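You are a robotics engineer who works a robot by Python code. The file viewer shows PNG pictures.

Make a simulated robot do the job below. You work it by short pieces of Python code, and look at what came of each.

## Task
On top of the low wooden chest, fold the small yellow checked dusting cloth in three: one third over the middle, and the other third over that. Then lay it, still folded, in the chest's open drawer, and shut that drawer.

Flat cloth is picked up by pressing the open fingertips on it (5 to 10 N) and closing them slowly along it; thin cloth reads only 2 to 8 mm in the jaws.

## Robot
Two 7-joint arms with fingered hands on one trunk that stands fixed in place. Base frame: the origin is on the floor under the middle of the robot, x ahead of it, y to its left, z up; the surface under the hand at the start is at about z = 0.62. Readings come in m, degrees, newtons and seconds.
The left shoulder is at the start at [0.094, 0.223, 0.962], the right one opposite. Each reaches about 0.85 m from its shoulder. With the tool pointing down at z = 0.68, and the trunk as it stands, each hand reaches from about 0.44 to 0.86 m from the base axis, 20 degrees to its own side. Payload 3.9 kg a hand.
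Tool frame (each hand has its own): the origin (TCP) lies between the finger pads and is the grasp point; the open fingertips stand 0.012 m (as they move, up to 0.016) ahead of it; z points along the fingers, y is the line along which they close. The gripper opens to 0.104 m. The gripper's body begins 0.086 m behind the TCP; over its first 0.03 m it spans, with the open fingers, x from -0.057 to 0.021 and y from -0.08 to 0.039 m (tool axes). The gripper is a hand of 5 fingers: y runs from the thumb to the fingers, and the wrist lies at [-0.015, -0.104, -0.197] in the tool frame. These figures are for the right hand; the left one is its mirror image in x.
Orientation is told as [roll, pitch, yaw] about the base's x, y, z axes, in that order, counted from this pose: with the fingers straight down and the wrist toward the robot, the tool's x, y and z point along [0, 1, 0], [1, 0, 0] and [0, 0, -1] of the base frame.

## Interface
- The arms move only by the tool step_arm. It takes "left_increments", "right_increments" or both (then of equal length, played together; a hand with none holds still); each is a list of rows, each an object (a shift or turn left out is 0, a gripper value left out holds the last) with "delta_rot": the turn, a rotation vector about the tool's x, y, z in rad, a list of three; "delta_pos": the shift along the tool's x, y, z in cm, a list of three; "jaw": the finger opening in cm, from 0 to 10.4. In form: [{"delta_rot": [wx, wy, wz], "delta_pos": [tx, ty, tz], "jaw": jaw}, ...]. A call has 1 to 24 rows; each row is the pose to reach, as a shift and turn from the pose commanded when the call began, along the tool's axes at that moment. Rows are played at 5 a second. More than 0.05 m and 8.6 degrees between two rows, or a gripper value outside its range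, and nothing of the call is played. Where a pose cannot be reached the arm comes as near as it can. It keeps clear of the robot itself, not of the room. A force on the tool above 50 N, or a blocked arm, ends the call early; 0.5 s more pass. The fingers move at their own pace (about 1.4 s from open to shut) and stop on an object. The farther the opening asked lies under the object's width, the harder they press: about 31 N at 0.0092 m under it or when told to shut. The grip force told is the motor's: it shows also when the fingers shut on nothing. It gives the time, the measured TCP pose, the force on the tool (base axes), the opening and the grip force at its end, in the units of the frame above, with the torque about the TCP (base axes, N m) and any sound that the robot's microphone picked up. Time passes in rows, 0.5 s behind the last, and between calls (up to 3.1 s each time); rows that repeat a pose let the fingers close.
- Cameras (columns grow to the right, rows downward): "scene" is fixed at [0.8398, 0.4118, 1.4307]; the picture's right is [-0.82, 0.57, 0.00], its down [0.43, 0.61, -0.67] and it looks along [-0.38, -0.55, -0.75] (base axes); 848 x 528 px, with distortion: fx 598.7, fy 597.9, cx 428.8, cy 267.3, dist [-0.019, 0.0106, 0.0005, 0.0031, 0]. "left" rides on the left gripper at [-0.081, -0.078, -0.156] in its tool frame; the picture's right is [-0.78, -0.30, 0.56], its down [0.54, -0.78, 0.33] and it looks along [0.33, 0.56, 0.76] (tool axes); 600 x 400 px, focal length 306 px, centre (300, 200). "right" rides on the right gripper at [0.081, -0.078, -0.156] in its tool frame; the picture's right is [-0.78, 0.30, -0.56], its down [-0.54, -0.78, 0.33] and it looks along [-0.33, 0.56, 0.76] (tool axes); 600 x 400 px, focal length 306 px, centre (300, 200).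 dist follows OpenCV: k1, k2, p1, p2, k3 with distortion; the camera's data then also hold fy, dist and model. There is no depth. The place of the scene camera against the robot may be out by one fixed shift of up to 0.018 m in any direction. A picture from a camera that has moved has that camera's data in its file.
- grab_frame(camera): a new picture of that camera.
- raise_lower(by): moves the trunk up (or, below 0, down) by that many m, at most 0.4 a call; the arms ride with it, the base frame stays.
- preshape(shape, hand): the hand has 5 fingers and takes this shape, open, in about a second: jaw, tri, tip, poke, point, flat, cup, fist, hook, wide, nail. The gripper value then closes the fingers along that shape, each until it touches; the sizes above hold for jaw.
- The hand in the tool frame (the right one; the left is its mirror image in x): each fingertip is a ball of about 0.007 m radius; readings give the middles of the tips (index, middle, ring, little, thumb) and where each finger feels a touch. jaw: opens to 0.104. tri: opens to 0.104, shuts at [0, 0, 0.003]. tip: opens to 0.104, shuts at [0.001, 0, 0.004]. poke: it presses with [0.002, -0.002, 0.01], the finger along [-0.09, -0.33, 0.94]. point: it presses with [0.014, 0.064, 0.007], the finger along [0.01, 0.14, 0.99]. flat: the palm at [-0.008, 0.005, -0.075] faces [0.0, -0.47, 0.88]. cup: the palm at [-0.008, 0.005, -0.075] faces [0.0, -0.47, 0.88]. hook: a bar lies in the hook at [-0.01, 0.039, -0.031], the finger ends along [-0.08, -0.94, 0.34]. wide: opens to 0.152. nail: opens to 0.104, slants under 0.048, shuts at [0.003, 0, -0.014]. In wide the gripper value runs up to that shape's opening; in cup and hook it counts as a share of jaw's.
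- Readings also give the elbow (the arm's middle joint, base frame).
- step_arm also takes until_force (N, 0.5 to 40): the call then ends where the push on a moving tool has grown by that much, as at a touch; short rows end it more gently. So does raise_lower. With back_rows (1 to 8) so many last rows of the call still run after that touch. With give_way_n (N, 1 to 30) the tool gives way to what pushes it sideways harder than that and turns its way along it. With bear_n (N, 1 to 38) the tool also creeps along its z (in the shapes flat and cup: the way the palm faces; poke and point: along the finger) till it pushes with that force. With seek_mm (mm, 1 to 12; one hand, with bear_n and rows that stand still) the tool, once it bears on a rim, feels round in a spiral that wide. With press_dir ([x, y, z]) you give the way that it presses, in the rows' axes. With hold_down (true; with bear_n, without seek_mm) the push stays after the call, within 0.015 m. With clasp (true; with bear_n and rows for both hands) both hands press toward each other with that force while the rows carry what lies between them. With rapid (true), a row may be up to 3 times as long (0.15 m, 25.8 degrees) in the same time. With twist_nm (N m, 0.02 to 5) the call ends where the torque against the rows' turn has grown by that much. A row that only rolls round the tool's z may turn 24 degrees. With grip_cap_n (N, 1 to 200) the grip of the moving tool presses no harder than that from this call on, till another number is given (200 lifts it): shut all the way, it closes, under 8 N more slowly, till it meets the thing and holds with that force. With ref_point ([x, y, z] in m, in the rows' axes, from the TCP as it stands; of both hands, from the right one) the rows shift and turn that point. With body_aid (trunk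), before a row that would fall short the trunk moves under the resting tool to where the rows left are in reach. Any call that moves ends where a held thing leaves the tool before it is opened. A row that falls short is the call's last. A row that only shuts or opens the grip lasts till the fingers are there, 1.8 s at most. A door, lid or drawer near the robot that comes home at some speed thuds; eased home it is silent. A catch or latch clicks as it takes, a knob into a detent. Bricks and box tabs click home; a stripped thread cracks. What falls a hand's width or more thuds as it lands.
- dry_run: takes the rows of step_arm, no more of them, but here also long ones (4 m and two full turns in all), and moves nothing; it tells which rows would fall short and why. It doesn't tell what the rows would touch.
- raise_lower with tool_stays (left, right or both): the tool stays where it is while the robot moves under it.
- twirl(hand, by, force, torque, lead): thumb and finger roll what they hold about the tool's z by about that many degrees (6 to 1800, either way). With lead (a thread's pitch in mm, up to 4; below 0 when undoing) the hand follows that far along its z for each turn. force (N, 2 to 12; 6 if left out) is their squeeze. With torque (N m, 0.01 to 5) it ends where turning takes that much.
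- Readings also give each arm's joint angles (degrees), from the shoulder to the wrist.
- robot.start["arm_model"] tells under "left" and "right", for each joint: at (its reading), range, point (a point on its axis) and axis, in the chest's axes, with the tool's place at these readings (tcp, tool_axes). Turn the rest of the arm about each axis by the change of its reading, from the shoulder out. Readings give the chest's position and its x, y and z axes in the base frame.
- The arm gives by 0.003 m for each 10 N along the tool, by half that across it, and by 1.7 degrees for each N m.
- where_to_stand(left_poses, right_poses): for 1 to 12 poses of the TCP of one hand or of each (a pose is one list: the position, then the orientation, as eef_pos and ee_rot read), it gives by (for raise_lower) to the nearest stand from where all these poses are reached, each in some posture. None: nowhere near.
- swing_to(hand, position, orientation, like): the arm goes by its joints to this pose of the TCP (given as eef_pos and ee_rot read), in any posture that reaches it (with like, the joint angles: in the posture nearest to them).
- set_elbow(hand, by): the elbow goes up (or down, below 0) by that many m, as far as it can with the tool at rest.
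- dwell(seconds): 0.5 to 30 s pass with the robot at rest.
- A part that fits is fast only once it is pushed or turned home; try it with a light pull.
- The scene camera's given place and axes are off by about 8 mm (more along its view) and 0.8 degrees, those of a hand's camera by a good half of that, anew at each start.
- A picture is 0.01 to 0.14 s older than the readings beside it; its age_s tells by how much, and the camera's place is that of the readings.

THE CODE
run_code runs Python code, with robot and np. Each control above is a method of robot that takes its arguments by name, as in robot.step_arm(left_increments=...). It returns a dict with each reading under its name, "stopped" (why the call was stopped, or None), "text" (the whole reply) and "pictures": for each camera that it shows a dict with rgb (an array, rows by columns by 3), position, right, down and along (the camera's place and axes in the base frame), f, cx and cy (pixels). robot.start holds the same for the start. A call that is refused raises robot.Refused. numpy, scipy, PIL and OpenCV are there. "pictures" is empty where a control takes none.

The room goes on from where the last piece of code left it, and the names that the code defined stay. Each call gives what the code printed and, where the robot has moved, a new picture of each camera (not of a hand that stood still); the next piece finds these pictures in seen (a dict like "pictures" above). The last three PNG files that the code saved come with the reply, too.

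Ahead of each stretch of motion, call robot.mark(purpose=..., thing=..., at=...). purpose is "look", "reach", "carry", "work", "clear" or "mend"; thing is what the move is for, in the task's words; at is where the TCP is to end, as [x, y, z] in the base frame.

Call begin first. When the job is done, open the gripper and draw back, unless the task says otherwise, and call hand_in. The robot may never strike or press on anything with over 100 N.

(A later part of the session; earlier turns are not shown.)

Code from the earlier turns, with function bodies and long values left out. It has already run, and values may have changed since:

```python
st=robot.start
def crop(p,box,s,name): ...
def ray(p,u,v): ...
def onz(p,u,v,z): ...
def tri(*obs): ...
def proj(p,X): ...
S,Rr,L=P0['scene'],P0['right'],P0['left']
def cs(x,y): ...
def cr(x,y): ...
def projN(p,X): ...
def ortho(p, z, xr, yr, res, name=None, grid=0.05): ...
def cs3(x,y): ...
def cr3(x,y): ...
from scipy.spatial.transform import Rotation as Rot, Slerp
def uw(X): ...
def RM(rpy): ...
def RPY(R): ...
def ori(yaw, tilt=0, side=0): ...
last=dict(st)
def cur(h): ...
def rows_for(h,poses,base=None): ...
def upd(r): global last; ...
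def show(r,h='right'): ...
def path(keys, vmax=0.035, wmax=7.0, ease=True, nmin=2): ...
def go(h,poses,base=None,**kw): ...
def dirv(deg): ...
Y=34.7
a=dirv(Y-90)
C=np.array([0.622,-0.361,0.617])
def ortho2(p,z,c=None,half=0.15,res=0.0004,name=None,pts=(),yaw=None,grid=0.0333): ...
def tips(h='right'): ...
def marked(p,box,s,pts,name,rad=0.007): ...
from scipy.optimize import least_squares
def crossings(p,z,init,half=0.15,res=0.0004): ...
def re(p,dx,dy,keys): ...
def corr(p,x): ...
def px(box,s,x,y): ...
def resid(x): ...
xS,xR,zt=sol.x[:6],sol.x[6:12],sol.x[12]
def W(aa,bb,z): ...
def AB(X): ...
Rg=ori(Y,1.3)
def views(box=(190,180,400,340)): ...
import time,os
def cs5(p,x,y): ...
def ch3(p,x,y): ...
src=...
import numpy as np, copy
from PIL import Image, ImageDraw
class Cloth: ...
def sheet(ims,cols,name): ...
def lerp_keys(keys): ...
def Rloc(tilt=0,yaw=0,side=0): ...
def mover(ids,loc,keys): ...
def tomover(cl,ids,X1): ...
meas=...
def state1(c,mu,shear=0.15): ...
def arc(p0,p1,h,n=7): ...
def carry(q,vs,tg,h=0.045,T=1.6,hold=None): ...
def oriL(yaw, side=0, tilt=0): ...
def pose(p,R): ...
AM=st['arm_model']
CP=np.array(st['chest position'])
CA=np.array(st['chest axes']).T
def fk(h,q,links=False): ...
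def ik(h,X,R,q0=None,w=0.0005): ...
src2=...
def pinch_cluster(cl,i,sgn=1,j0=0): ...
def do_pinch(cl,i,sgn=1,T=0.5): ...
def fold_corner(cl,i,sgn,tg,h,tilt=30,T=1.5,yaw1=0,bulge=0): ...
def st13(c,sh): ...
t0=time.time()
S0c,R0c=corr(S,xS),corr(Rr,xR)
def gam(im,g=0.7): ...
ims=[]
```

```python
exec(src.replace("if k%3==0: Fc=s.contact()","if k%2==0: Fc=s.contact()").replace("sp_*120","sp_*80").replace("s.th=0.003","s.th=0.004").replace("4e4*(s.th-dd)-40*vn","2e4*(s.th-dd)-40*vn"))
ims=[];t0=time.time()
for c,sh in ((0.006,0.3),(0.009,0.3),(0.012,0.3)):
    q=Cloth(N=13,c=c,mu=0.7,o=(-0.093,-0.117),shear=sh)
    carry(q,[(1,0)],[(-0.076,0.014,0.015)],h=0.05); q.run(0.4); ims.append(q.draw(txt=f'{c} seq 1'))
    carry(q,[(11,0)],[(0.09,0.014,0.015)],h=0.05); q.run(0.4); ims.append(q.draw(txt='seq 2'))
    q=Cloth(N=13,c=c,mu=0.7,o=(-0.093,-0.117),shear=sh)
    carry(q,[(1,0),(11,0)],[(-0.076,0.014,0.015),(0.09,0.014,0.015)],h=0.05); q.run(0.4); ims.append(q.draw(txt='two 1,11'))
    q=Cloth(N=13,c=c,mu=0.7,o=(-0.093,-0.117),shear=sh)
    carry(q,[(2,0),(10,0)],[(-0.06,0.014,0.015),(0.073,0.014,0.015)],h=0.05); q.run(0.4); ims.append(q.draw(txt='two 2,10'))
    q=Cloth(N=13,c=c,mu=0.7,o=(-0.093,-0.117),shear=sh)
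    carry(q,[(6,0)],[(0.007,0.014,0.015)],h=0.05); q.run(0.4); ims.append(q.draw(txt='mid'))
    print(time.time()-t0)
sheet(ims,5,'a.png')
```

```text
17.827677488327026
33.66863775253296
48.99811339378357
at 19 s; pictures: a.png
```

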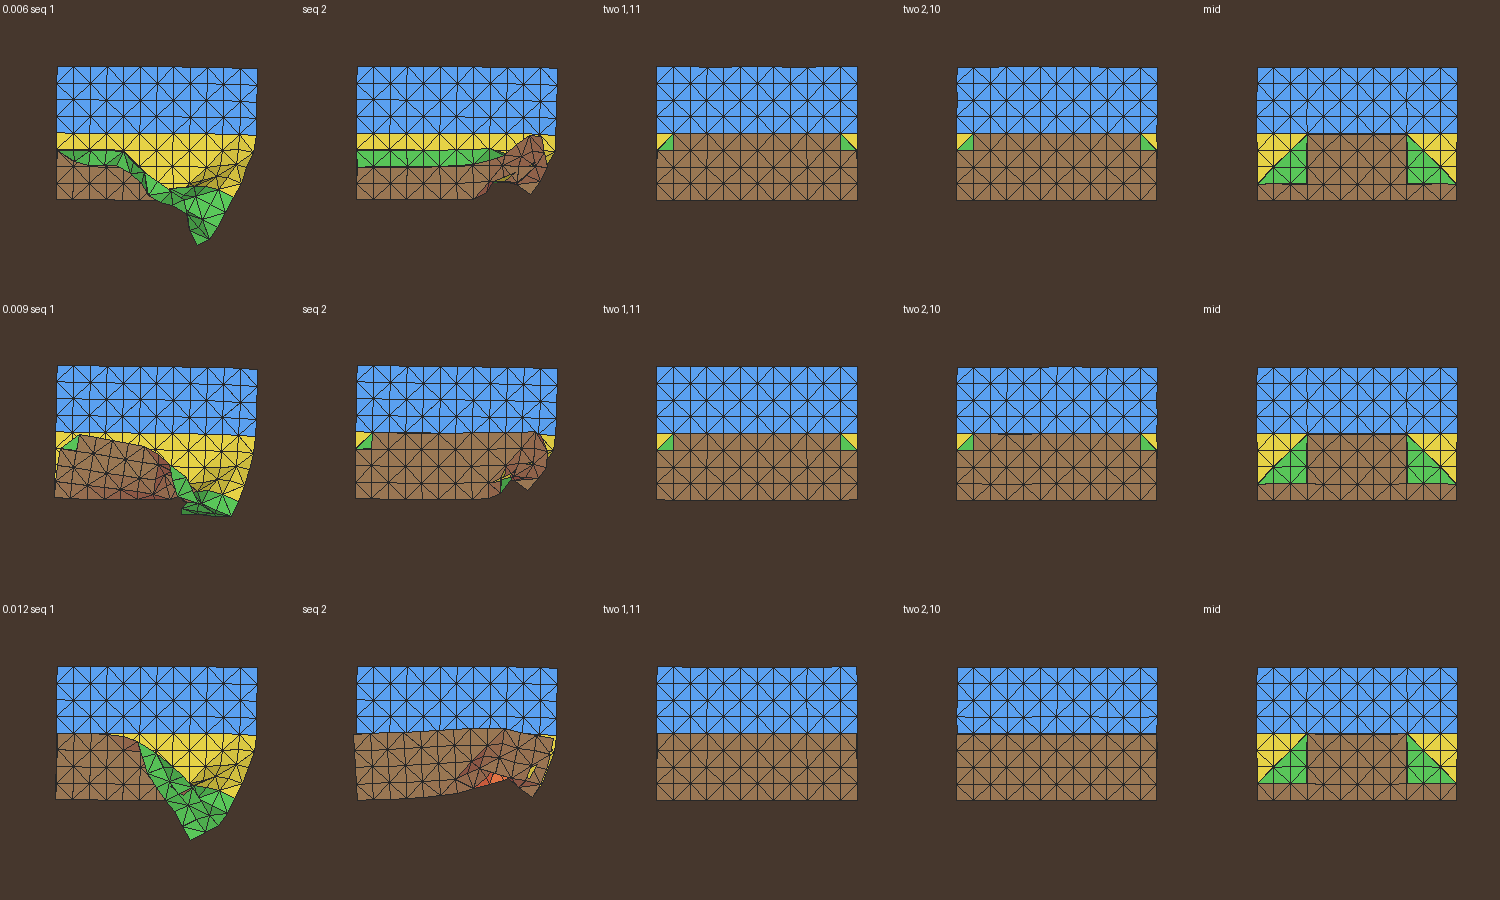

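```python
t0=time.time()
for yaw in (-70,-55,-45,-35):
    for side,tilt in ((0,0),(-10,0),(-20,0),(-30,0),(0,6),(-20,6)):
        out=[]
        for bb in (0.10,0.03,0.0,-0.03,-0.06,-0.08,-0.095):
            out.append(robot.where_to_stand(left_poses=[pose(W(-0.07,bb,0.633),oriL(yaw,side,tilt))])['by'])
        print(yaw,side,tilt,out)
print(time.time()-t0)
```

```text
-70 0 0 [None, None, None, None, None, None, None]
-70 -10 0 [None, None, None, None, None, None, None]
-70 -20 0 [None, None, None, None, None, None, None]
-70 -30 0 [None, None, None, None, None, None, None]
-70 0 6 [None, None, None, None, None, None, None]
-70 -20 6 [None, None, None, None, None, None, None]
-55 0 0 [None, None, None, None, None, None, None]
-55 -10 0 [None, None, None, None, None, None, None]
-55 -20 0 [None, None, None, None, None, None, None]
-55 -30 0 [None, None, None, None, None, None, None]
-55 0 6 [None, None, None, None, None, None, None]
-55 -20 6 [None, None, None, None, None, None, None]
-45 0 0 [None, None, None, None, None, None, None]
-45 -10 0 [None, None, None, None, None, None, None]
-45 -20 0 [None, None, None, None, None, None, None]
-45 -30 0 [None, None, None, None, None, None, None]
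-45 0 6 [None, None, None, None, None, None, None]
-45 -20 6 [None, None, None, None, None, None, None]
-35 0 0 [None, None, None, None, None, None, None]
-35 -10 0 [None, None, None, None, None, None, None]
-35 -20 0 [None, None, None, None, None, None, None]
-35 -30 0 [None, None, None, None, None, None, None]
-35 0 6 [None, None, None, None, None, None, None]
-35 -20 6 [None, None, None, 0.0, 0.0, None, None]
31.30285906791687
at 19 s; pictures: scene
```

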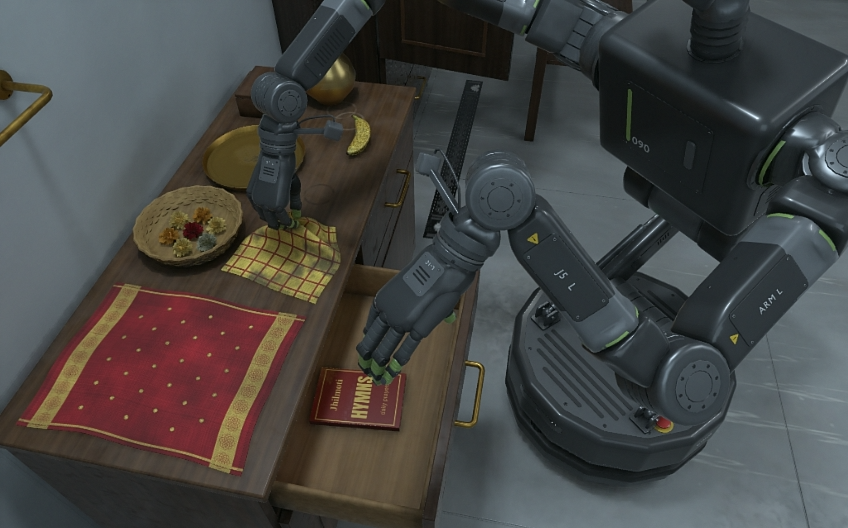

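```python
import re as _re
for yaw,side,tilt in ((-55,0,0),(-45,0,0),(-45,-20,0),(-55,0,10)):
    for aa,bb in ((-0.085,0.09),(-0.07,0.09),(-0.085,0.0),(-0.07,0.0),(-0.075,-0.05),(-0.07,-0.095)):
        pp=W(aa,bb,0.633); R=oriL(yaw,side,tilt)
        tx=robot.dry_run(left_increments=rows_for('left',[(pp,R)]))['text']
        print(yaw,side,tilt,aa,bb,tx.split('left fingertips')[0].replace('left hand would fall short: row 1 (row 1:','').replace('with body_aid the robot looks for a place from which the rows are in reach','')[:230].replace('\n',' | '))
```

```text
-55 0 0 -0.085 0.09  joint 2 at its end (1 is at the shoulder); short by 0.017 m and 3.0 degrees; the last pose is in reach with the trunk moved by -0.05 m; ) | 
-55 0 0 -0.07 0.09  joint 2 at its end (1 is at the shoulder); short by 0.035 m and 5.0 degrees; the last pose is in reach with the trunk moved by -0.05 m; ) | 
-55 0 0 -0.085 0.0  joint 2 at its end (1 is at the shoulder); short by 0.013 m and 2.0 degrees; the last pose is in reach with the trunk moved by -0.05 m; ) | 
-55 0 0 -0.07 0.0  joint 2 at its end (1 is at the shoulder); short by 0.032 m and 4.0 degrees; no clear posture reaches the last pose from here; it does with the tool turned by [-5.0, -30.0, 0.0] degrees about the base axes; ) | 
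-55 0 0 -0.075 -0.05  joint 2 at its end (1 is at the shoulder); short by 0.038 m and 5.0 degrees; no clear posture reaches the last pose from here; it does with the tool turned by [-12.0, -9.0, 0.0] degrees about the base axes; ) | 
-55 0 0 -0.07 -0.095  joint 2 at its end (1 is at the shoulder); short by 0.062 m and 8.0 degrees; no clear posture reaches the last pose from here; it does with the tool turned by [-25.0, -17.0, 0.0] degrees about the base axes; ) | 
-45 0 0 -0.085 0.09  joint 2 at its end (1 is at the shoulder); short by 0.012 m and 1.0 degrees; the last pose is in reach with the trunk moved by -0.05 m; ) | 
-45 0 0 -0.07 0.09  joint 2 at its end (1 is at the shoulder); short by 0.032 m and 4.0 degrees; the last pose is in reach with the trunk moved by -0.05 m; ) | 
-45 0 0 -0.085 0.0  joint 2 at its end (1 is at the shoulder); short by 0.016 m and 2.0 degrees; the last pose is in reach with the trunk moved by -0.05 m; ) | 
-45 0 0 -0.07 0.0  joint 2 at its end (1 is at the shoulder); short by 0.035 m and 4.0 degrees; no clear posture reaches the last pose from here; it does with the tool turned by [-21.0, -21.0, 0.0] degrees about the base axes; ) | 
-45 0 0 -0.075 -0.05  joint 2 at its end (1 is at the shoulder); short by 0.044 m and 4.0 degrees; no clear posture reaches the last pose from here; it does with the tool turned by [-11.0, -11.0, 0.0] degrees about the base axes; ) | 
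-45 0 0 -0.07 -0.095  joint 2 at its end (1 is at the shoulder); short by 0.071 m and 7.0 degrees; no clear posture reaches the last pose from here; it does with the tool turned by [-21.0, -21.0, 0.0] degrees about the base axes; ) | 
-45 -20 0 -0.085 0.09  joint 2 at its end (1 is at the shoulder); short by 0.023 m and 3.0 degrees; the last pose is in reach with the trunk moved by -0.05 m; ) | 
-45 -20 0 -0.07 0.09  joint 2 at its end (1 is at the shoulder); short by 0.039 m and 5.0 degrees; the last pose is in reach with the trunk moved by -0.05 m; ) | 
-45 -20 0 -0.085 0.0 every row is in reach | 
-45 -20 0 -0.07 0.0  joint 2 at its end (1 is at the shoulder); short by 0.018 m and 2.0 degrees; the last pose is in reach with the trunk moved by -0.05 m; ) | 
-45 -20 0 -0.075 -0.05  joint 2 at its end (1 is at the shoulder); short by 0.014 m and 2.0 degrees; the last pose is in reach with the trunk moved by -0.05 m; ) | 
-45 -20 0 -0.07 -0.095  joint 2 at its end (1 is at the shoulder); short by 0.03 m and 3.0 degrees; no clear posture reaches the last pose from here; it does with the tool turned by [-10.0, -10.0, 5.0] degrees about the base axes; ) | 
-55 0 10 -0.085 0.09 every row is in reach | 
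-55 0 10 -0.07 0.09 every row is in reach | 
-55 0 10 -0.085 0.0 every row is in reach | 
-55 0 10 -0.07 0.0 every row is in reach | 
-55 0 10 -0.075 -0.05 every row is in reach | 
-55 0 10 -0.07 -0.095  joint 2 at its end (1 is at the shoulder); short by 0.025 m and 3.0 degrees; no clear posture reaches the last pose from here; it does with the tool turned by [-12.0, -9.0, 0.0] degrees about the base axes; ) |
at 19 s; pictures: scene
```

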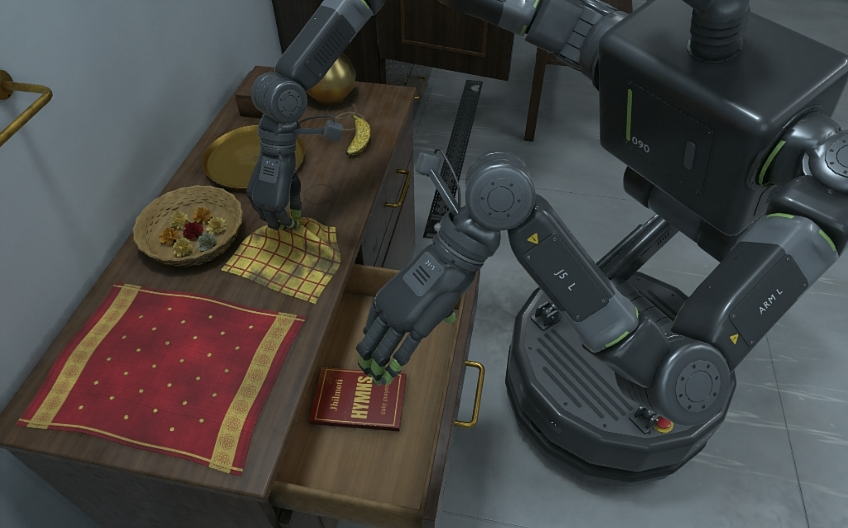

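```python
def state13(c,mu=0.7,shear=0.3,N=13):
    cl=Cloth(N=N,c=c,mu=mu,o=(-0.093,-0.117),shear=shear); id=cl.id; m0=N//2; h=cl.h
    ids=np.array([id(m0,0),id(m0,1),id(m0,2)])
    zc=-0.0095+np.sqrt(h*h-0.005**2)
    loc=np.array([[0,-0.003,-0.0095],[0,0.002,zc],[0.0,0.007,-0.0095]])
    cl.x[[id(i,1) for i in range(N)],2]+=0.002
    X0=cl.x[ids].copy(); X1=loc+[0.006,-0.117+2*h-0.007+0.002,0.011]
    def pin(t):
        X=X0+(X1-X0)*t; w=np.linalg.norm(X[2]-X[0]); X[1]=(X[0]+X[2])/2; X[1,2]+=np.sqrt(max(h*h-w*w/4,1e-8)); return ids,X
    cl.run(0.6,pin); b0=X1[1,1]-0.002
    cl.run(1.0,mover(ids,loc,[(0.006,b0,0.011,0,0,0),(0.006,b0+0.005,0.032,-2,0,0),(0.006,-0.06,0.053,-8,0,0),(0.006,-0.042,0.0625,-15,0,0)]))
    X=cl.x[ids].copy(); cl.run(0.3,lambda t:(ids,X))
    return cl,ids,loc
k0=(0.006,-0.042,0.0625,-15,0,0)
V={'rev':[k0,(0.006,-0.06,0.053,-8,0,0),(0.006,-0.078,0.032,0,0,0),(0.006,-0.085,0.012,0,0,0)],
'rev far':[k0,(0.006,-0.065,0.053,0,0,0),(0.006,-0.09,0.032,15,0,0),(0.006,-0.102,0.012,25,0,0)],
'drop':None,
'fold':[k0,(0.006,-0.02,0.052,-25,0,0),(0.006,-0.004,0.033,-35,0,0),(0.006,0.002,0.015,-40,0,0)]}
ims=[];t0=time.time();S13={}
for c in (0.006,0.009,0.012):
    cl,ids,loc=S13[c]=state13(c)
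    print(c,cl.x[0],cl.x[cl.id(12,0)],cl.x[cl.id(6,12)],time.time()-t0); ims.append(cl.draw(txt=f'{c} now'))
    for nm,ks in V.items():
        q=cl.copy()
        if ks: q.run(1.2,mover(ids,loc,ks))
        q.run(0.6); ims.append(q.draw(txt=nm)); S13[c,nm]=q
sheet(ims,5,'a.png')
```

```text
0.006 [-0.047  -0.0772  0.001 ] [ 0.0586 -0.076   0.001 ] [0.007  0.0832 0.001 ] 1.525242567062378
0.009 [-0.042  -0.0813  0.001 ] [ 0.0446 -0.0892  0.001 ] [0.007  0.0831 0.001 ] 11.404751062393188
0.012 [-0.0324 -0.0915  0.001 ] [ 0.0489 -0.0945  0.001 ] [0.007 0.083 0.001] 21.2330060005188
at 19 s; pictures: a.png
```

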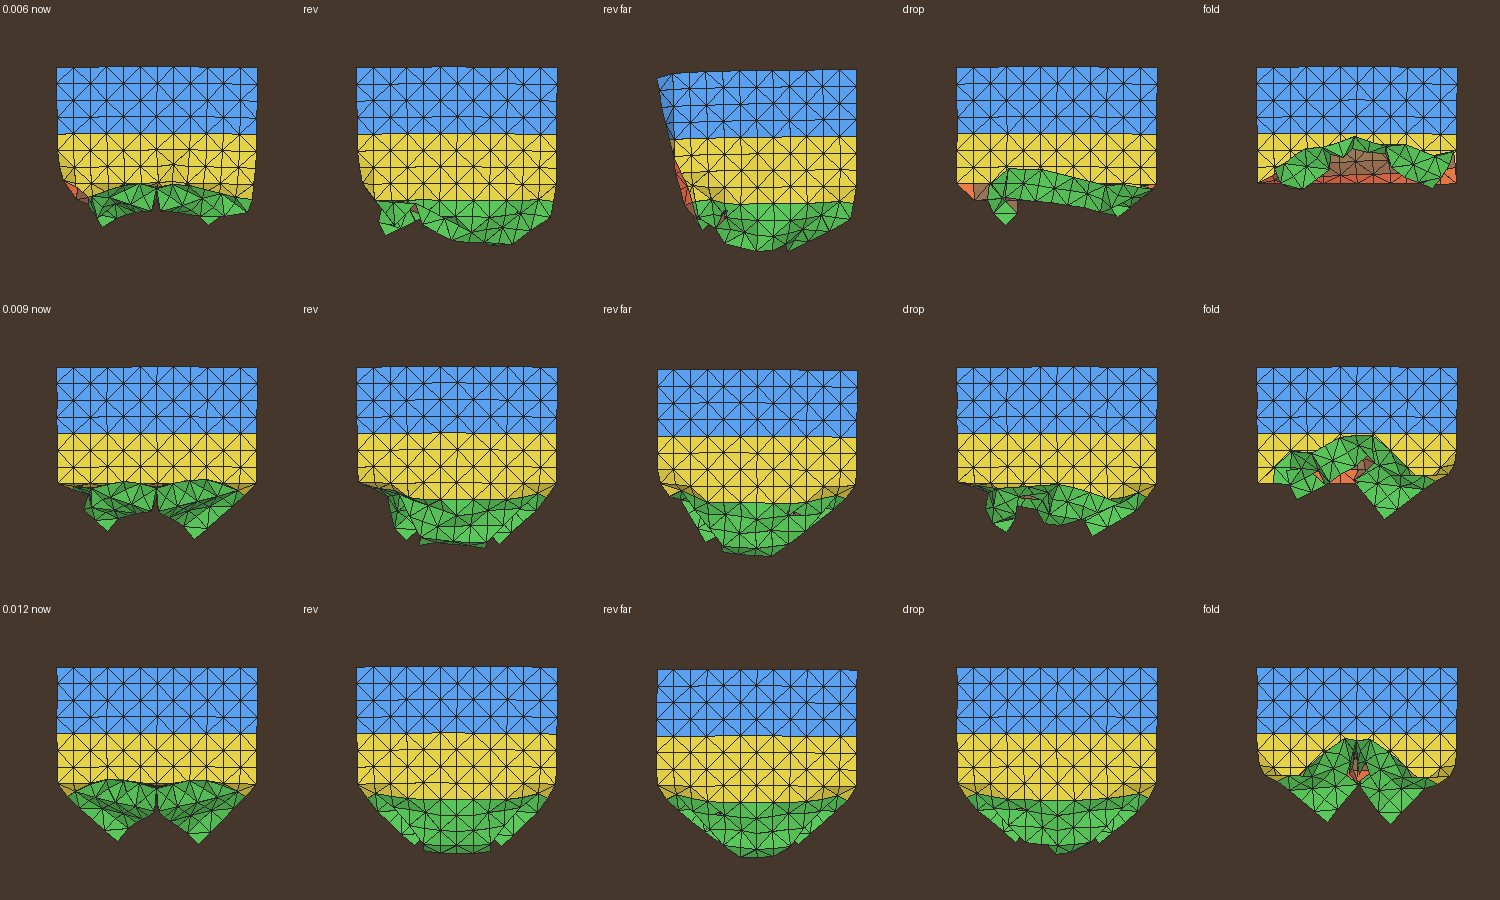

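```python
robot.mark(purpose='mend',thing='yellow checked dusting cloth',at=W(0.004,-0.072,0.638).tolist())
p0,Rc=cur('right')
ps=path([(p0,Rc,0.6),(W(0.005,-0.054,0.674),ori(Y,-8),0.6),(W(0.004,-0.067,0.654),ori(Y,-2),0.6),(W(0.004,-0.072,0.638),Rg,0.6)],vmax=0.012,wmax=4)
r=go('right',[q[:2] for q in ps]); show(r); print(AB(r['right_eef_pos']))
Sc,Hc=views(); ortho2(Sc,0.622,name='c.png',pts=tips())
```

```text
t 20.6 stopped stopped in row 5 (right hand): the held thing left the tool; the commanded pose is now the measured one
   right_eef_pos [0.5773, -0.3942, 0.6724]
   right_ee_rot [0.0, 7.6, 34.8]
   right_wrist_force [0.9, -0.2, -0.4]
   right_wrist_torque [-0.04, -0.01, 0.0]
   right_grip_width 0.0067
   right_finger_force 0.0
   right_shape jaw
   right_fingertips [[0.0065, 0.0105, 0.0029], [-0.0114, 0.0097, 0.0036], [-0.0267, 0.0098, 0.0], [-0.0428, 0.0132, -0.0127], [-0.0004, -0.011, 0.0026]]
   right_joint angles [-44.3, 121.2, 32.2, 86.0, 127.4, -32.7, -33.4]
   right joints allow a turn about the tool's z of [20.0, -70.0]
   trunk travel left (down, up) [-0.1, 0.291]
   chest position [0.0593, -0.0012, 0.9727]
   stopped in row 5 (right hand) the held thing left the tool; the commanded pose is now the measured one
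[ 0.0018 -0.0556  0.6724]
at 21 s; pictures: scene, right, a.png, b.png, c.png
```

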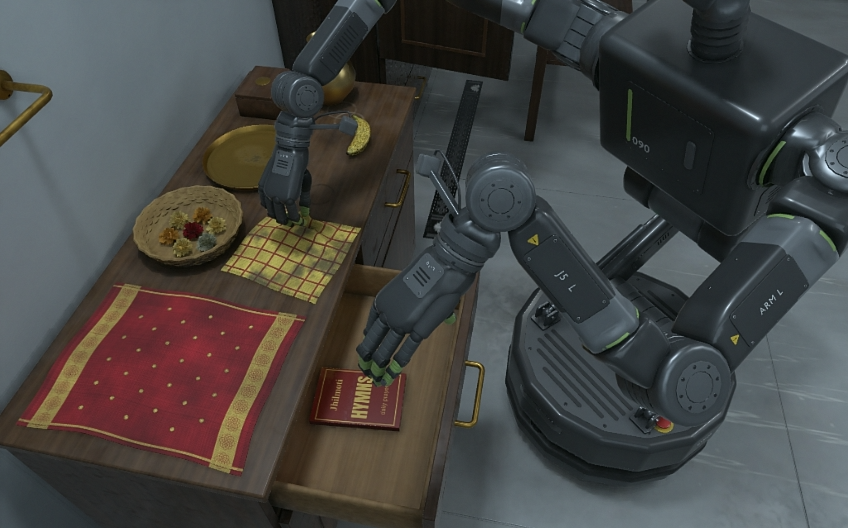

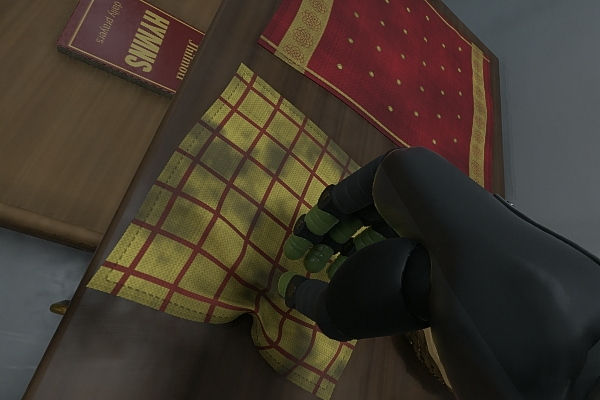

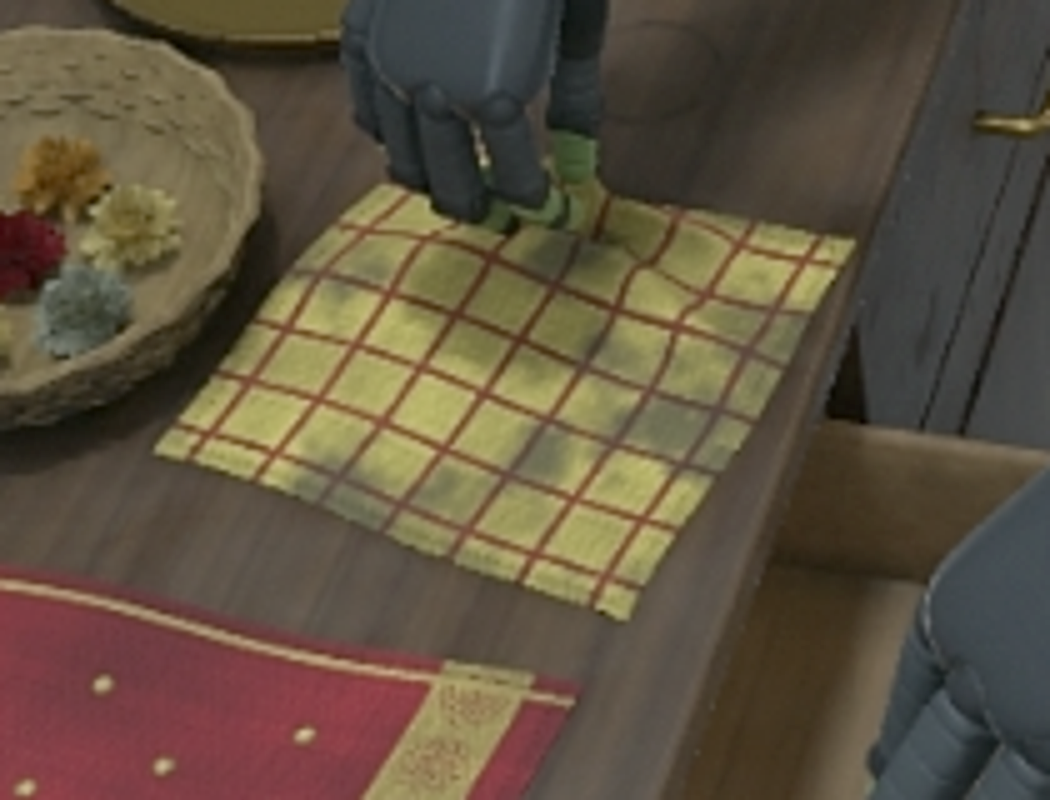

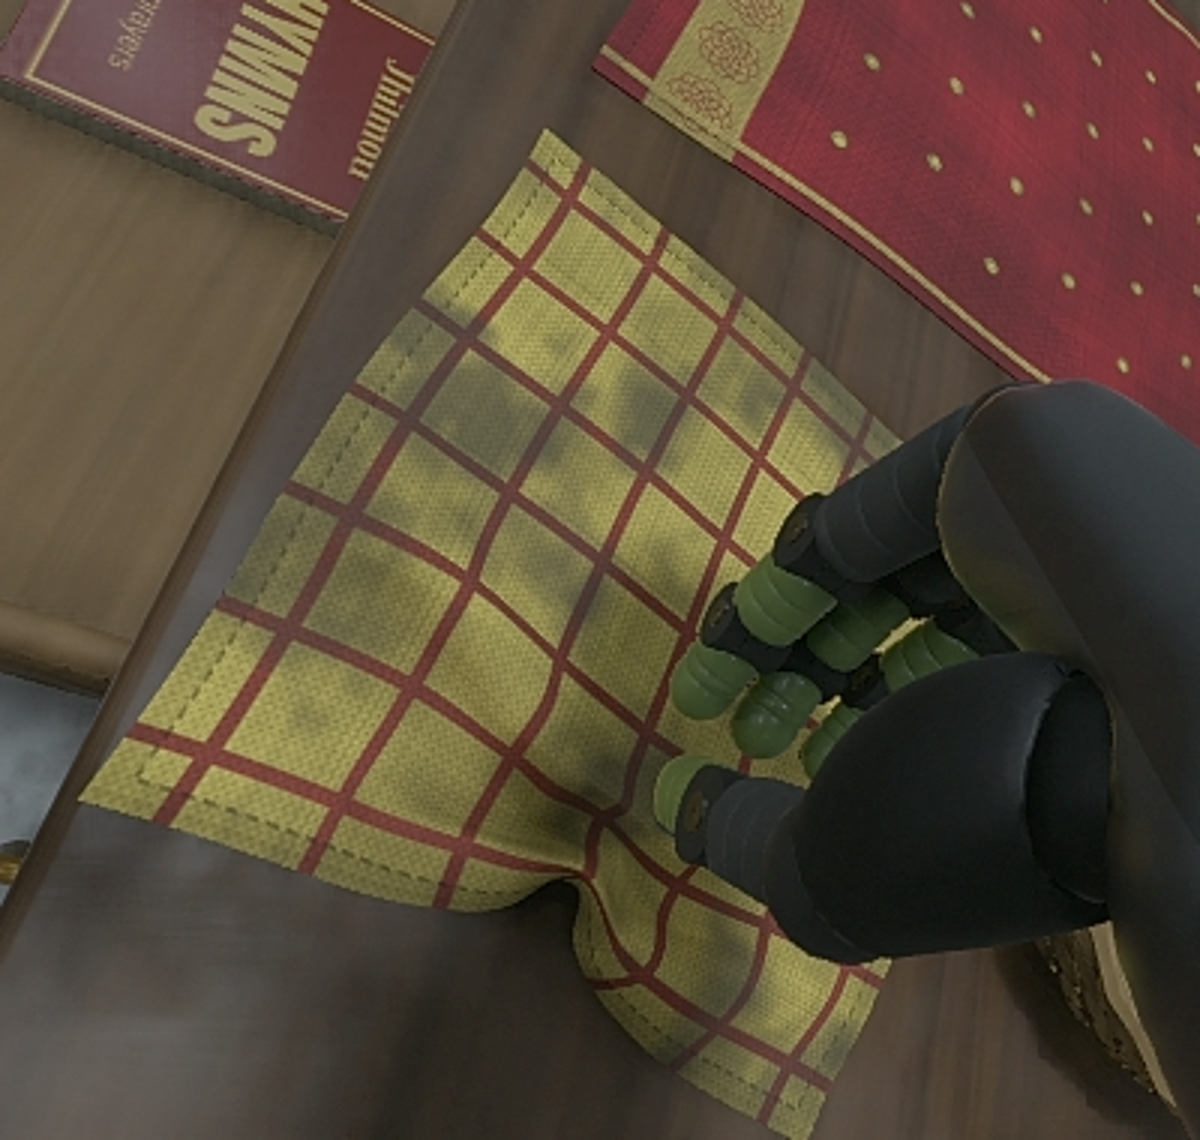

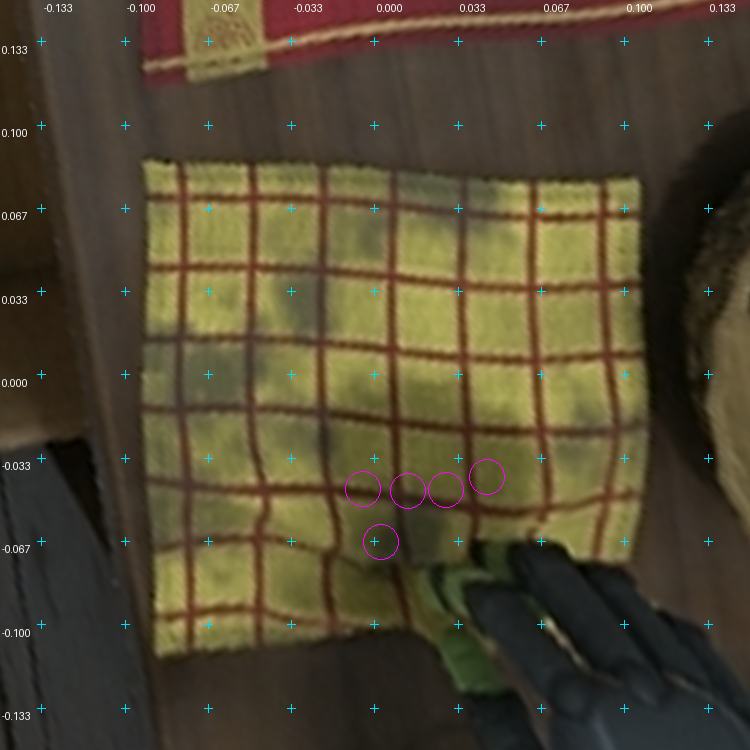

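```python
S3,H3=Sc,Hc
ortho2(Hc,0.622,name='b.png',pts=tips())
exec(src.replace("if k%3==0: Fc=s.contact()","if k%2==0: Fc=s.contact()").replace("sp_*120","sp_*80").replace("s.th=0.003","s.th=0.004").replace("4e4*(s.th-dd)-40*vn","2e4*(s.th-dd)-40*vn").replace("-6*s.v","-2*s.v").replace("0.01*s.v","0.004*s.v"))
def matpt(cl,u,v):
    X=cl.x.reshape(cl.N,cl.N,3); i=min(int(u/cl.h),cl.N-2); j=min(int(v/cl.h),cl.N-2); p=u/cl.h-i; q=v/cl.h-j
    return X[i,j]*(1-p)*(1-q)+X[i+1,j]*p*(1-q)+X[i,j+1]*(1-p)*q+X[i+1,j+1]*p*q
ims=[];t0=time.time()
for c in (0.011,0.015,0.019):
  for mu in (0.2,0.45):
    cl,ids,loc=S13[c,mu]=state13(c,mu)
    err=np.array([matpt(cl,k[0]*0.2/14,k[1]*0.2/14)-v for k,v in meas.items()])
    q=cl.copy(); q.run(0.3,mover(ids,loc,[k0,(0.003,-0.06,0.05,-8,0,0)])); q.run(0.8)
    print(c,mu,round(np.sqrt((err**2).sum(1).mean()),4),cl.x[0],cl.x[cl.id(6,12)],'drop',q.x[0],q.x[q.id(12,0)],round(time.time()-t0))
    ims+=[cl.draw(txt=f'{c} {mu} now'),q.draw(txt='drop')]
sheet(ims,4,'a.png')
```

```text
0.011 0.2 0.0131 [-0.0388 -0.0937  0.001 ] [0.0072 0.0893 0.001 ] drop [-0.0986 -0.109   0.001 ] [ 0.1013 -0.1152  0.001 ] 3
0.011 0.45 0.0097 [-0.0319 -0.0905  0.001 ] [0.007  0.0833 0.001 ] drop [-0.0349 -0.0935  0.001 ] [ 0.0538 -0.0952  0.001 ] 7
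0.015 0.2 0.0088 [-0.0382 -0.096   0.001 ] [0.0071 0.0847 0.001 ] drop [-0.0951 -0.1148  0.001 ] [ 0.1049 -0.1167  0.001 ] 10
0.015 0.45 0.0094 [-0.035  -0.0943  0.001 ] [0.007  0.0833 0.001 ] drop [-0.0922 -0.1173  0.001 ] [ 0.0671 -0.1075  0.001 ] 13
0.019 0.2 0.0099 [-0.0397 -0.0971  0.001 ] [0.0071 0.0845 0.001 ] drop [-0.0967 -0.1146  0.001 ] [ 0.1032 -0.1186  0.001 ] 17
0.019 0.45 0.0103 [-0.0386 -0.0975  0.001 ] [0.007  0.0835 0.001 ] drop [-0.0934 -0.1174  0.001 ] [ 0.1067 -0.1179  0.001 ] 20
at 21 s; pictures: b.png, a.png
```

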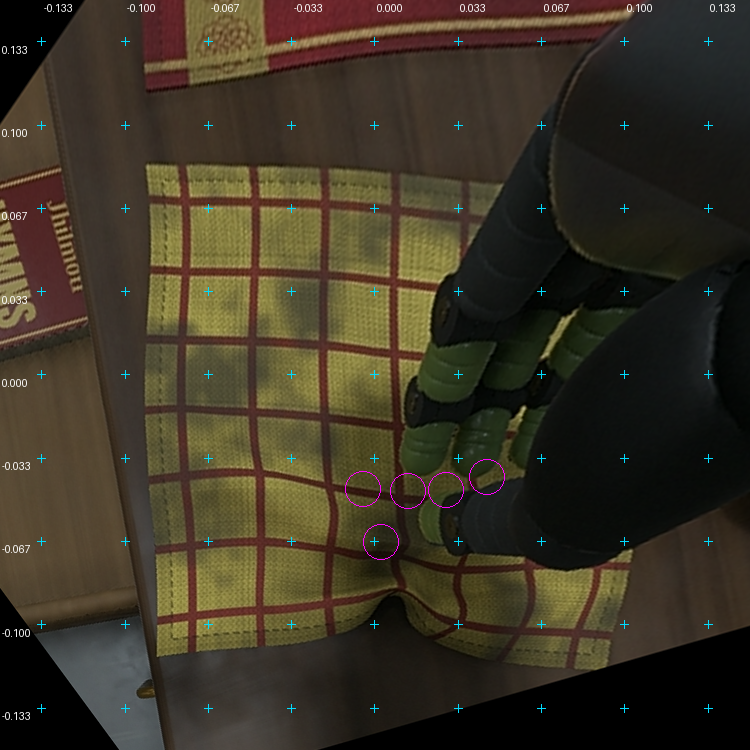

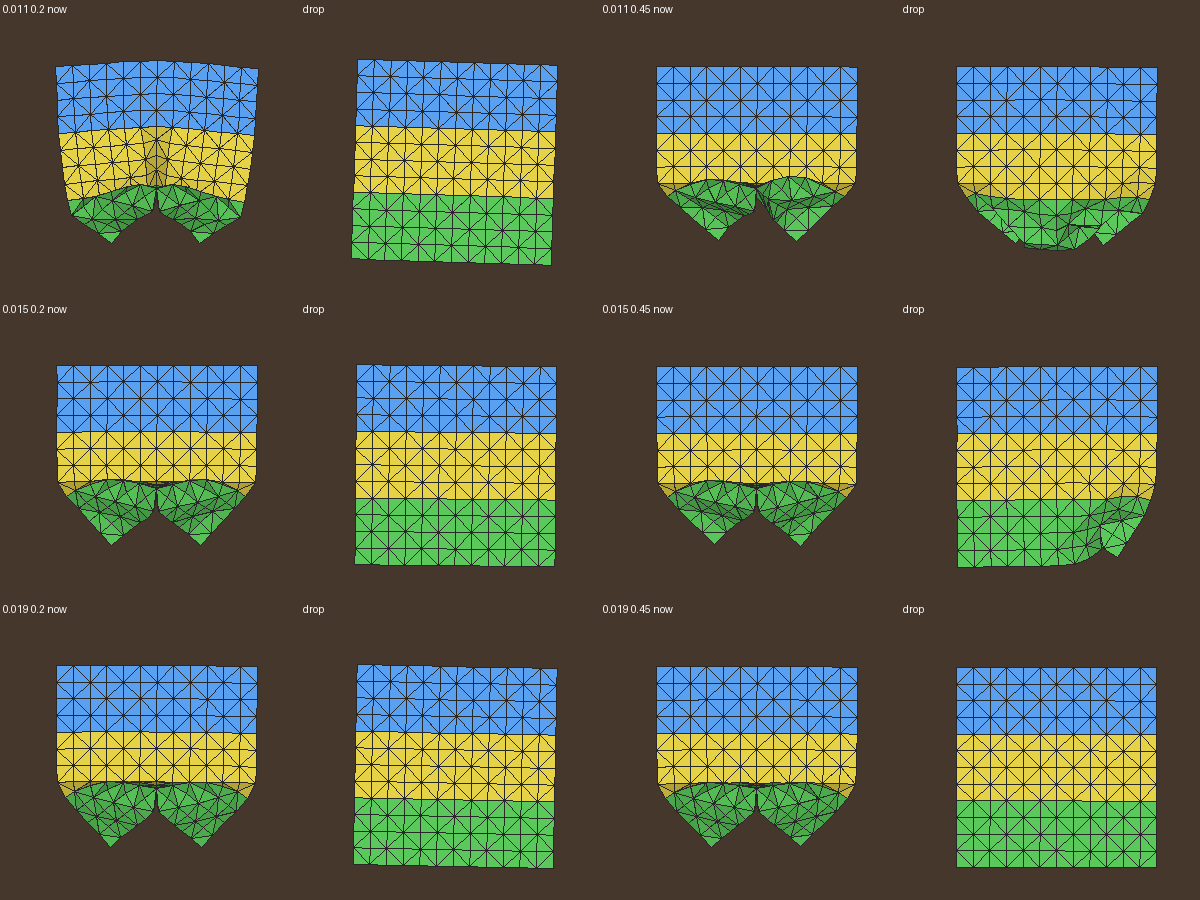

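```python
robot.mark(purpose='reach',thing='yellow checked dusting cloth',at=W(-0.068,-0.10,0.632).tolist())
r=upd(robot.preshape(shape='tip',hand='left')); show(r,'left')
Sg=corr(robot.grab_frame(camera='scene')['pictures']['scene'],xS); Lg=robot.grab_frame(camera='left')['pictures']['left']
marked(Sg,(335,260,485,400),7,tips('left'),'a.png'); marked(Lg,(100,100,400,400),3,tips('left'),'b.png')
```

```text
t 21.5 stopped None
   left_eef_pos [0.6221, 0.0485, 0.8423]
   left_ee_rot [0.1, 0.0, 0.1]
   left_wrist_force [-0.9, 0.6, 0.2]
   left_wrist_torque [0.02, -0.02, 0.02]
   left_grip_width 0.0974
   left_finger_force 0.0
   left_shape tip
   left_fingertips [[0.0004, 0.0579, 0.0021], [0.0094, -0.004, -0.0415], [0.025, -0.0074, -0.0497], [0.0372, -0.0085, -0.055], [-0.0003, -0.0583, 0.0024]]
   left_joint angles [83.1, 8.8, -40.7, 94.6, 26.3, -110.3, 44.3]
   trunk travel left (down, up) [-0.1, 0.291]
   chest position [0.0587, -0.0009, 0.9725]
at 22 s; pictures: scene, left, a.png, b.png
```

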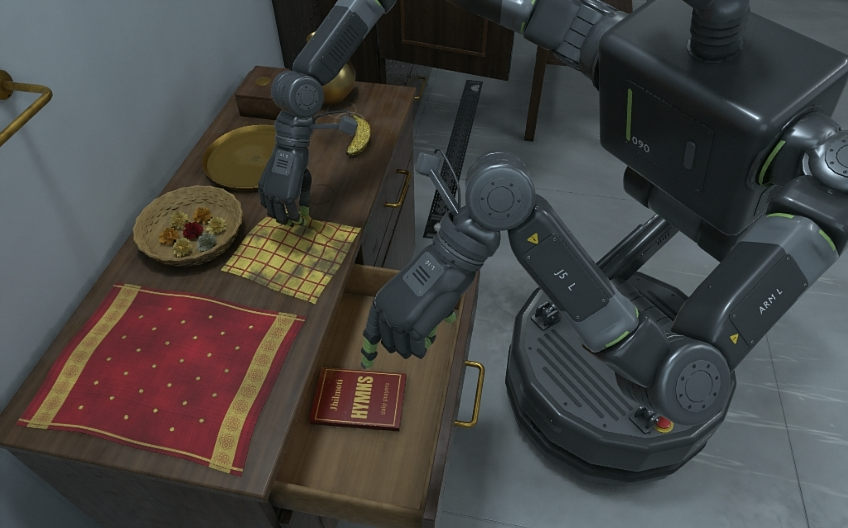

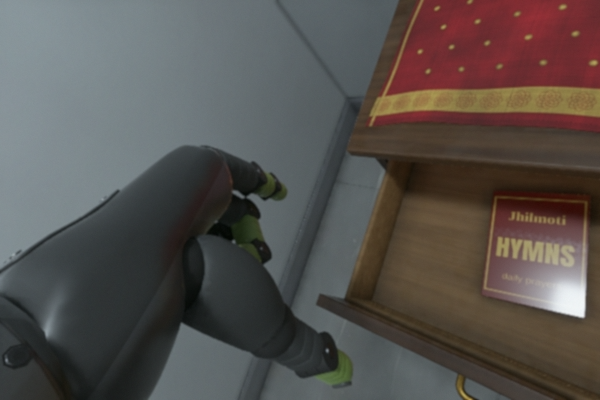

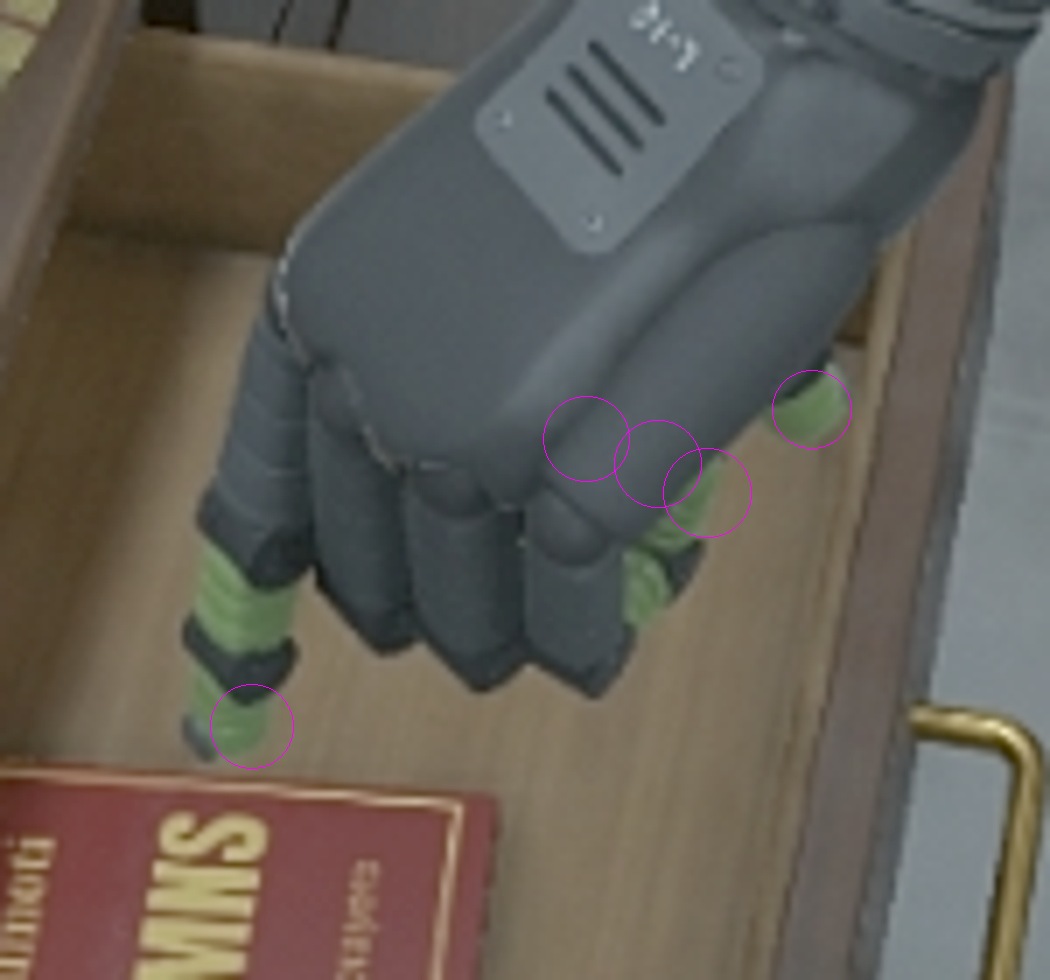

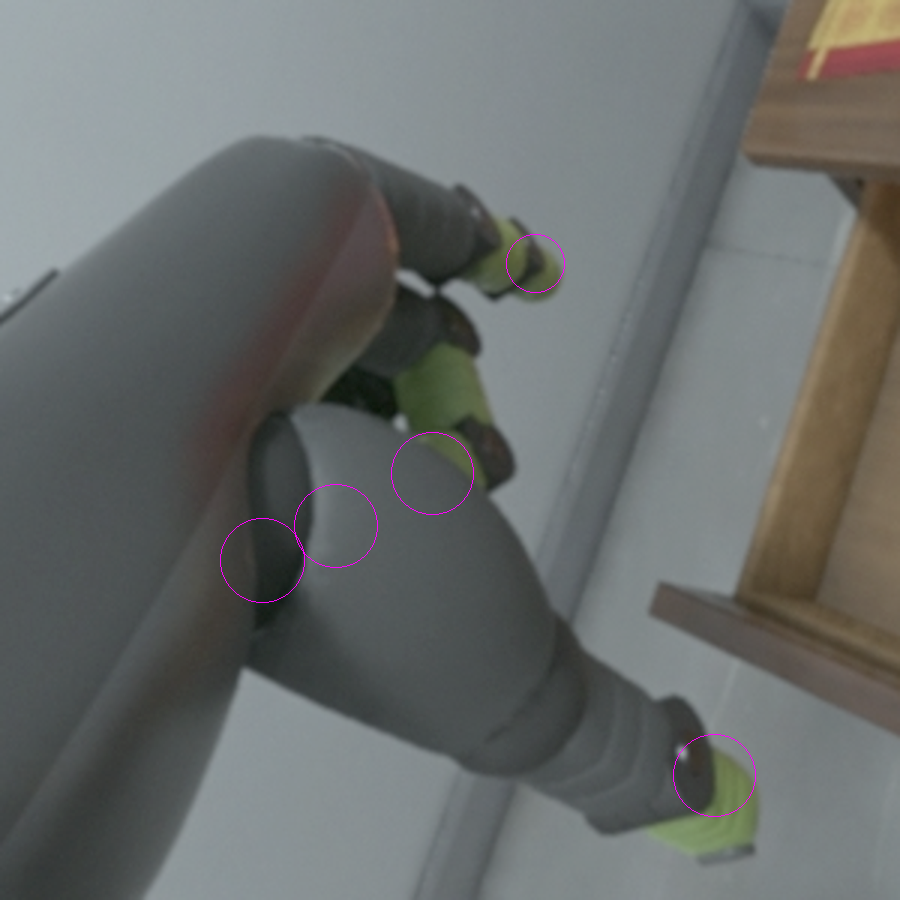

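```python
def dr(h,poses,base=None):
    tx=robot.dry_run(**{h+'_increments':rows_for(h,poses,base)})['text']
    return tx.split(h+' fingertips')[0].replace('hand would fall short','').replace('with body_aid the robot looks for a place from which the rows are in reach','').replace('(1 is at the shoulder)','').replace('no clear posture reaches the last pose from here','NO').replace('\n',' | ')[:220]
def short(s):
    if 'every row' in s: return 'OK'
    m=_re.search(r'short by ([\d.]+) m',s); tr_=_re.search(r'trunk moved by (-?[\d.]+)',s)
    return (m.group(1) if m else s)+(' T'+tr_.group(1) if tr_ else '')
print('near-right')
for yaw in (-45,-35,-25,-15):
    print(yaw,[short(dr('left',[(W(-0.063,-0.10,0.632),oriL(yaw,side,1))])) for side in (-25,-30,-35,-40)])
for yaw in (-95,-105,-115,-125):
    print(yaw,[short(dr('left',[(W(-0.068,-0.094,0.630),oriL(yaw,side,0))])) for side in (35,40,45,50,55,60)])
print('near-left')
for yaw in (-50,-60,-70,-80,-90,-100):
    print(yaw,[short(dr('left',[(W(-0.068,0.078,0.632),oriL(yaw,side,1))])) for side in (-20,0,15,30,45)])
```

```text
near-right
-45 ['0.031', '0.027 T-0.05', '0.024 T-0.05', '0.021 T-0.05']
-35 ['0.025', '0.015 T-0.05', '0.007 T-0.05', 'OK']
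-25 ['0.026', '0.012 T-0.05', 'OK', 'OK']
-15 ['0.035', '0.018', 'OK', 'OK']
-95 ['0.031', '0.029', '0.026', '0.024', '0.024', '0.026']
-105 ['0.017', '0.01 T-0.05', 'OK', 'OK', 'OK', 'OK']
-115 ['0.011 T-0.05', 'OK', 'OK', 'OK', 'OK', 'OK']
-125 ['0.014 T-0.05', 'OK', 'OK', 'OK', 'OK', 'OK']
near-left
-50 ['0.044 T-0.1', '0.03 T-0.1', '0.037 T-0.1', '0.052', '0.073']
-60 ['0.06 T-0.1', '0.036 T-0.05', '0.027 T-0.1', '0.031 T-0.1', '0.044']
-70 ['0.078', '0.043 T-0.1', '0.023 T-0.1', '0.012 T-0.05', '0.012 T-0.05']
-80 ['0.094', '0.055', '0.024 T-0.1', 'OK', 'OK']
-90 ['0.108', '0.066', '0.03 T-0.05', 'OK', 'OK']
-100 ['0.123', '0.079', '0.041 T-0.1', 'OK', 'OK']
at 33 s; pictures: scene
```

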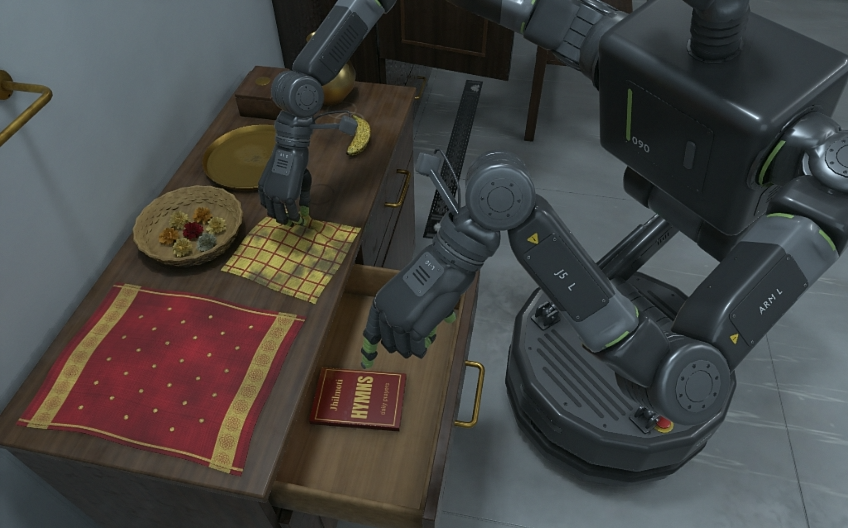

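```python
for yaw in (-59,-45,-30,-10):
    ps=[(W(0.04,-0.09,0.69),ori((yaw+35)/2,0)),(W(0.066,-0.11,0.67),ori(yaw,0)),(W(0.066,-0.11,0.632),ori(yaw,0)),(W(0.075,-0.05,0.69),ori(yaw,0)),(W(0.075,0.01,0.655),ori(yaw,0)),(W(0.08,0.075,0.632),ori(yaw,0))]
    print(yaw,dr('right',ps))
    q=last['right_joint angles']
    for p,R in ps:
        q,e,m=ik('right',p,R,q); print('    ',np.round(q),round(e,4),round(m))
```

```text
-59 right : row 6 (row 6: joint 1, 2 at its end ; short by 0.032 m and 0.0 degrees; another posture of the arm reaches the last pose; ) | 
     [-27. 127.   6. 100.  62. -21.  75.] 0.0 20
     [-41. 127.  25.  95.  63. -56. 112.] 0.0 20
     [-48. 129.  25.  93.  60. -53. 116.] 0.0 18
     [-50. 132.  39.  85.  68. -62. 105.] 0.0 15
     [-60. 142.  42.  71.  73. -59. 104.] 0.0 5
     [-66. 147.  47.  62.  72. -55. 102.] 0.0244 0
-45 right : row 6 (row 6: joint 1, 2 at its end ; short by 0.011 m and 0.0 degrees; another posture of the arm reaches the last pose; ) | 
     [-26. 126.   5.  98.  71. -15.  60.] 0.0 21
     [-36. 127.  16.  98.  59. -44. 105.] 0.0 20
     [-44. 127.  19.  95.  54. -43. 109.] 0.0 20
     [-47. 128.  36.  88.  65. -53.  94.] 0.0 19
     [-57. 139.  39.  75.  69. -49.  95.] 0.0 8
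     [-66. 147.  45.  61.  73. -48.  91.] 0.0103 0
-30 every row is in reach | 
     [-26. 124.   6.  96.  92. -13.  31.] 0.0 23
     [-32. 127.   9.  98.  57. -30.  95.] 0.0 20
     [-40. 127.  12.  95.  49. -29. 103.] 0.0 20
     [-42. 127.  28.  89.  66. -39.  81.] 0.0 20
     [-55. 136.  36.  77.  69. -38.  83.] 0.0 11
     [-65. 147.  42.  59.  79. -37.  75.] 0.0 0
-10 every row is in reach | 
     [-30. 116.  16.  92. 112. -19.  -3.] 0.0 31
     [-29. 127.   2.  94.  65. -12.  70.] 0.0 20
     [-38. 127.   5.  92.  46. -11.  89.] 0.0 20
     [-38. 127.  20.  87.  82. -22.  51.] 0.0 20
     [-53. 134.  32.  76.  82. -23.  53.] 0.0 13
     [-64. 144.  38.  59.  96. -23.  42.] 0.0 2
at 39 s; pictures: scene
```

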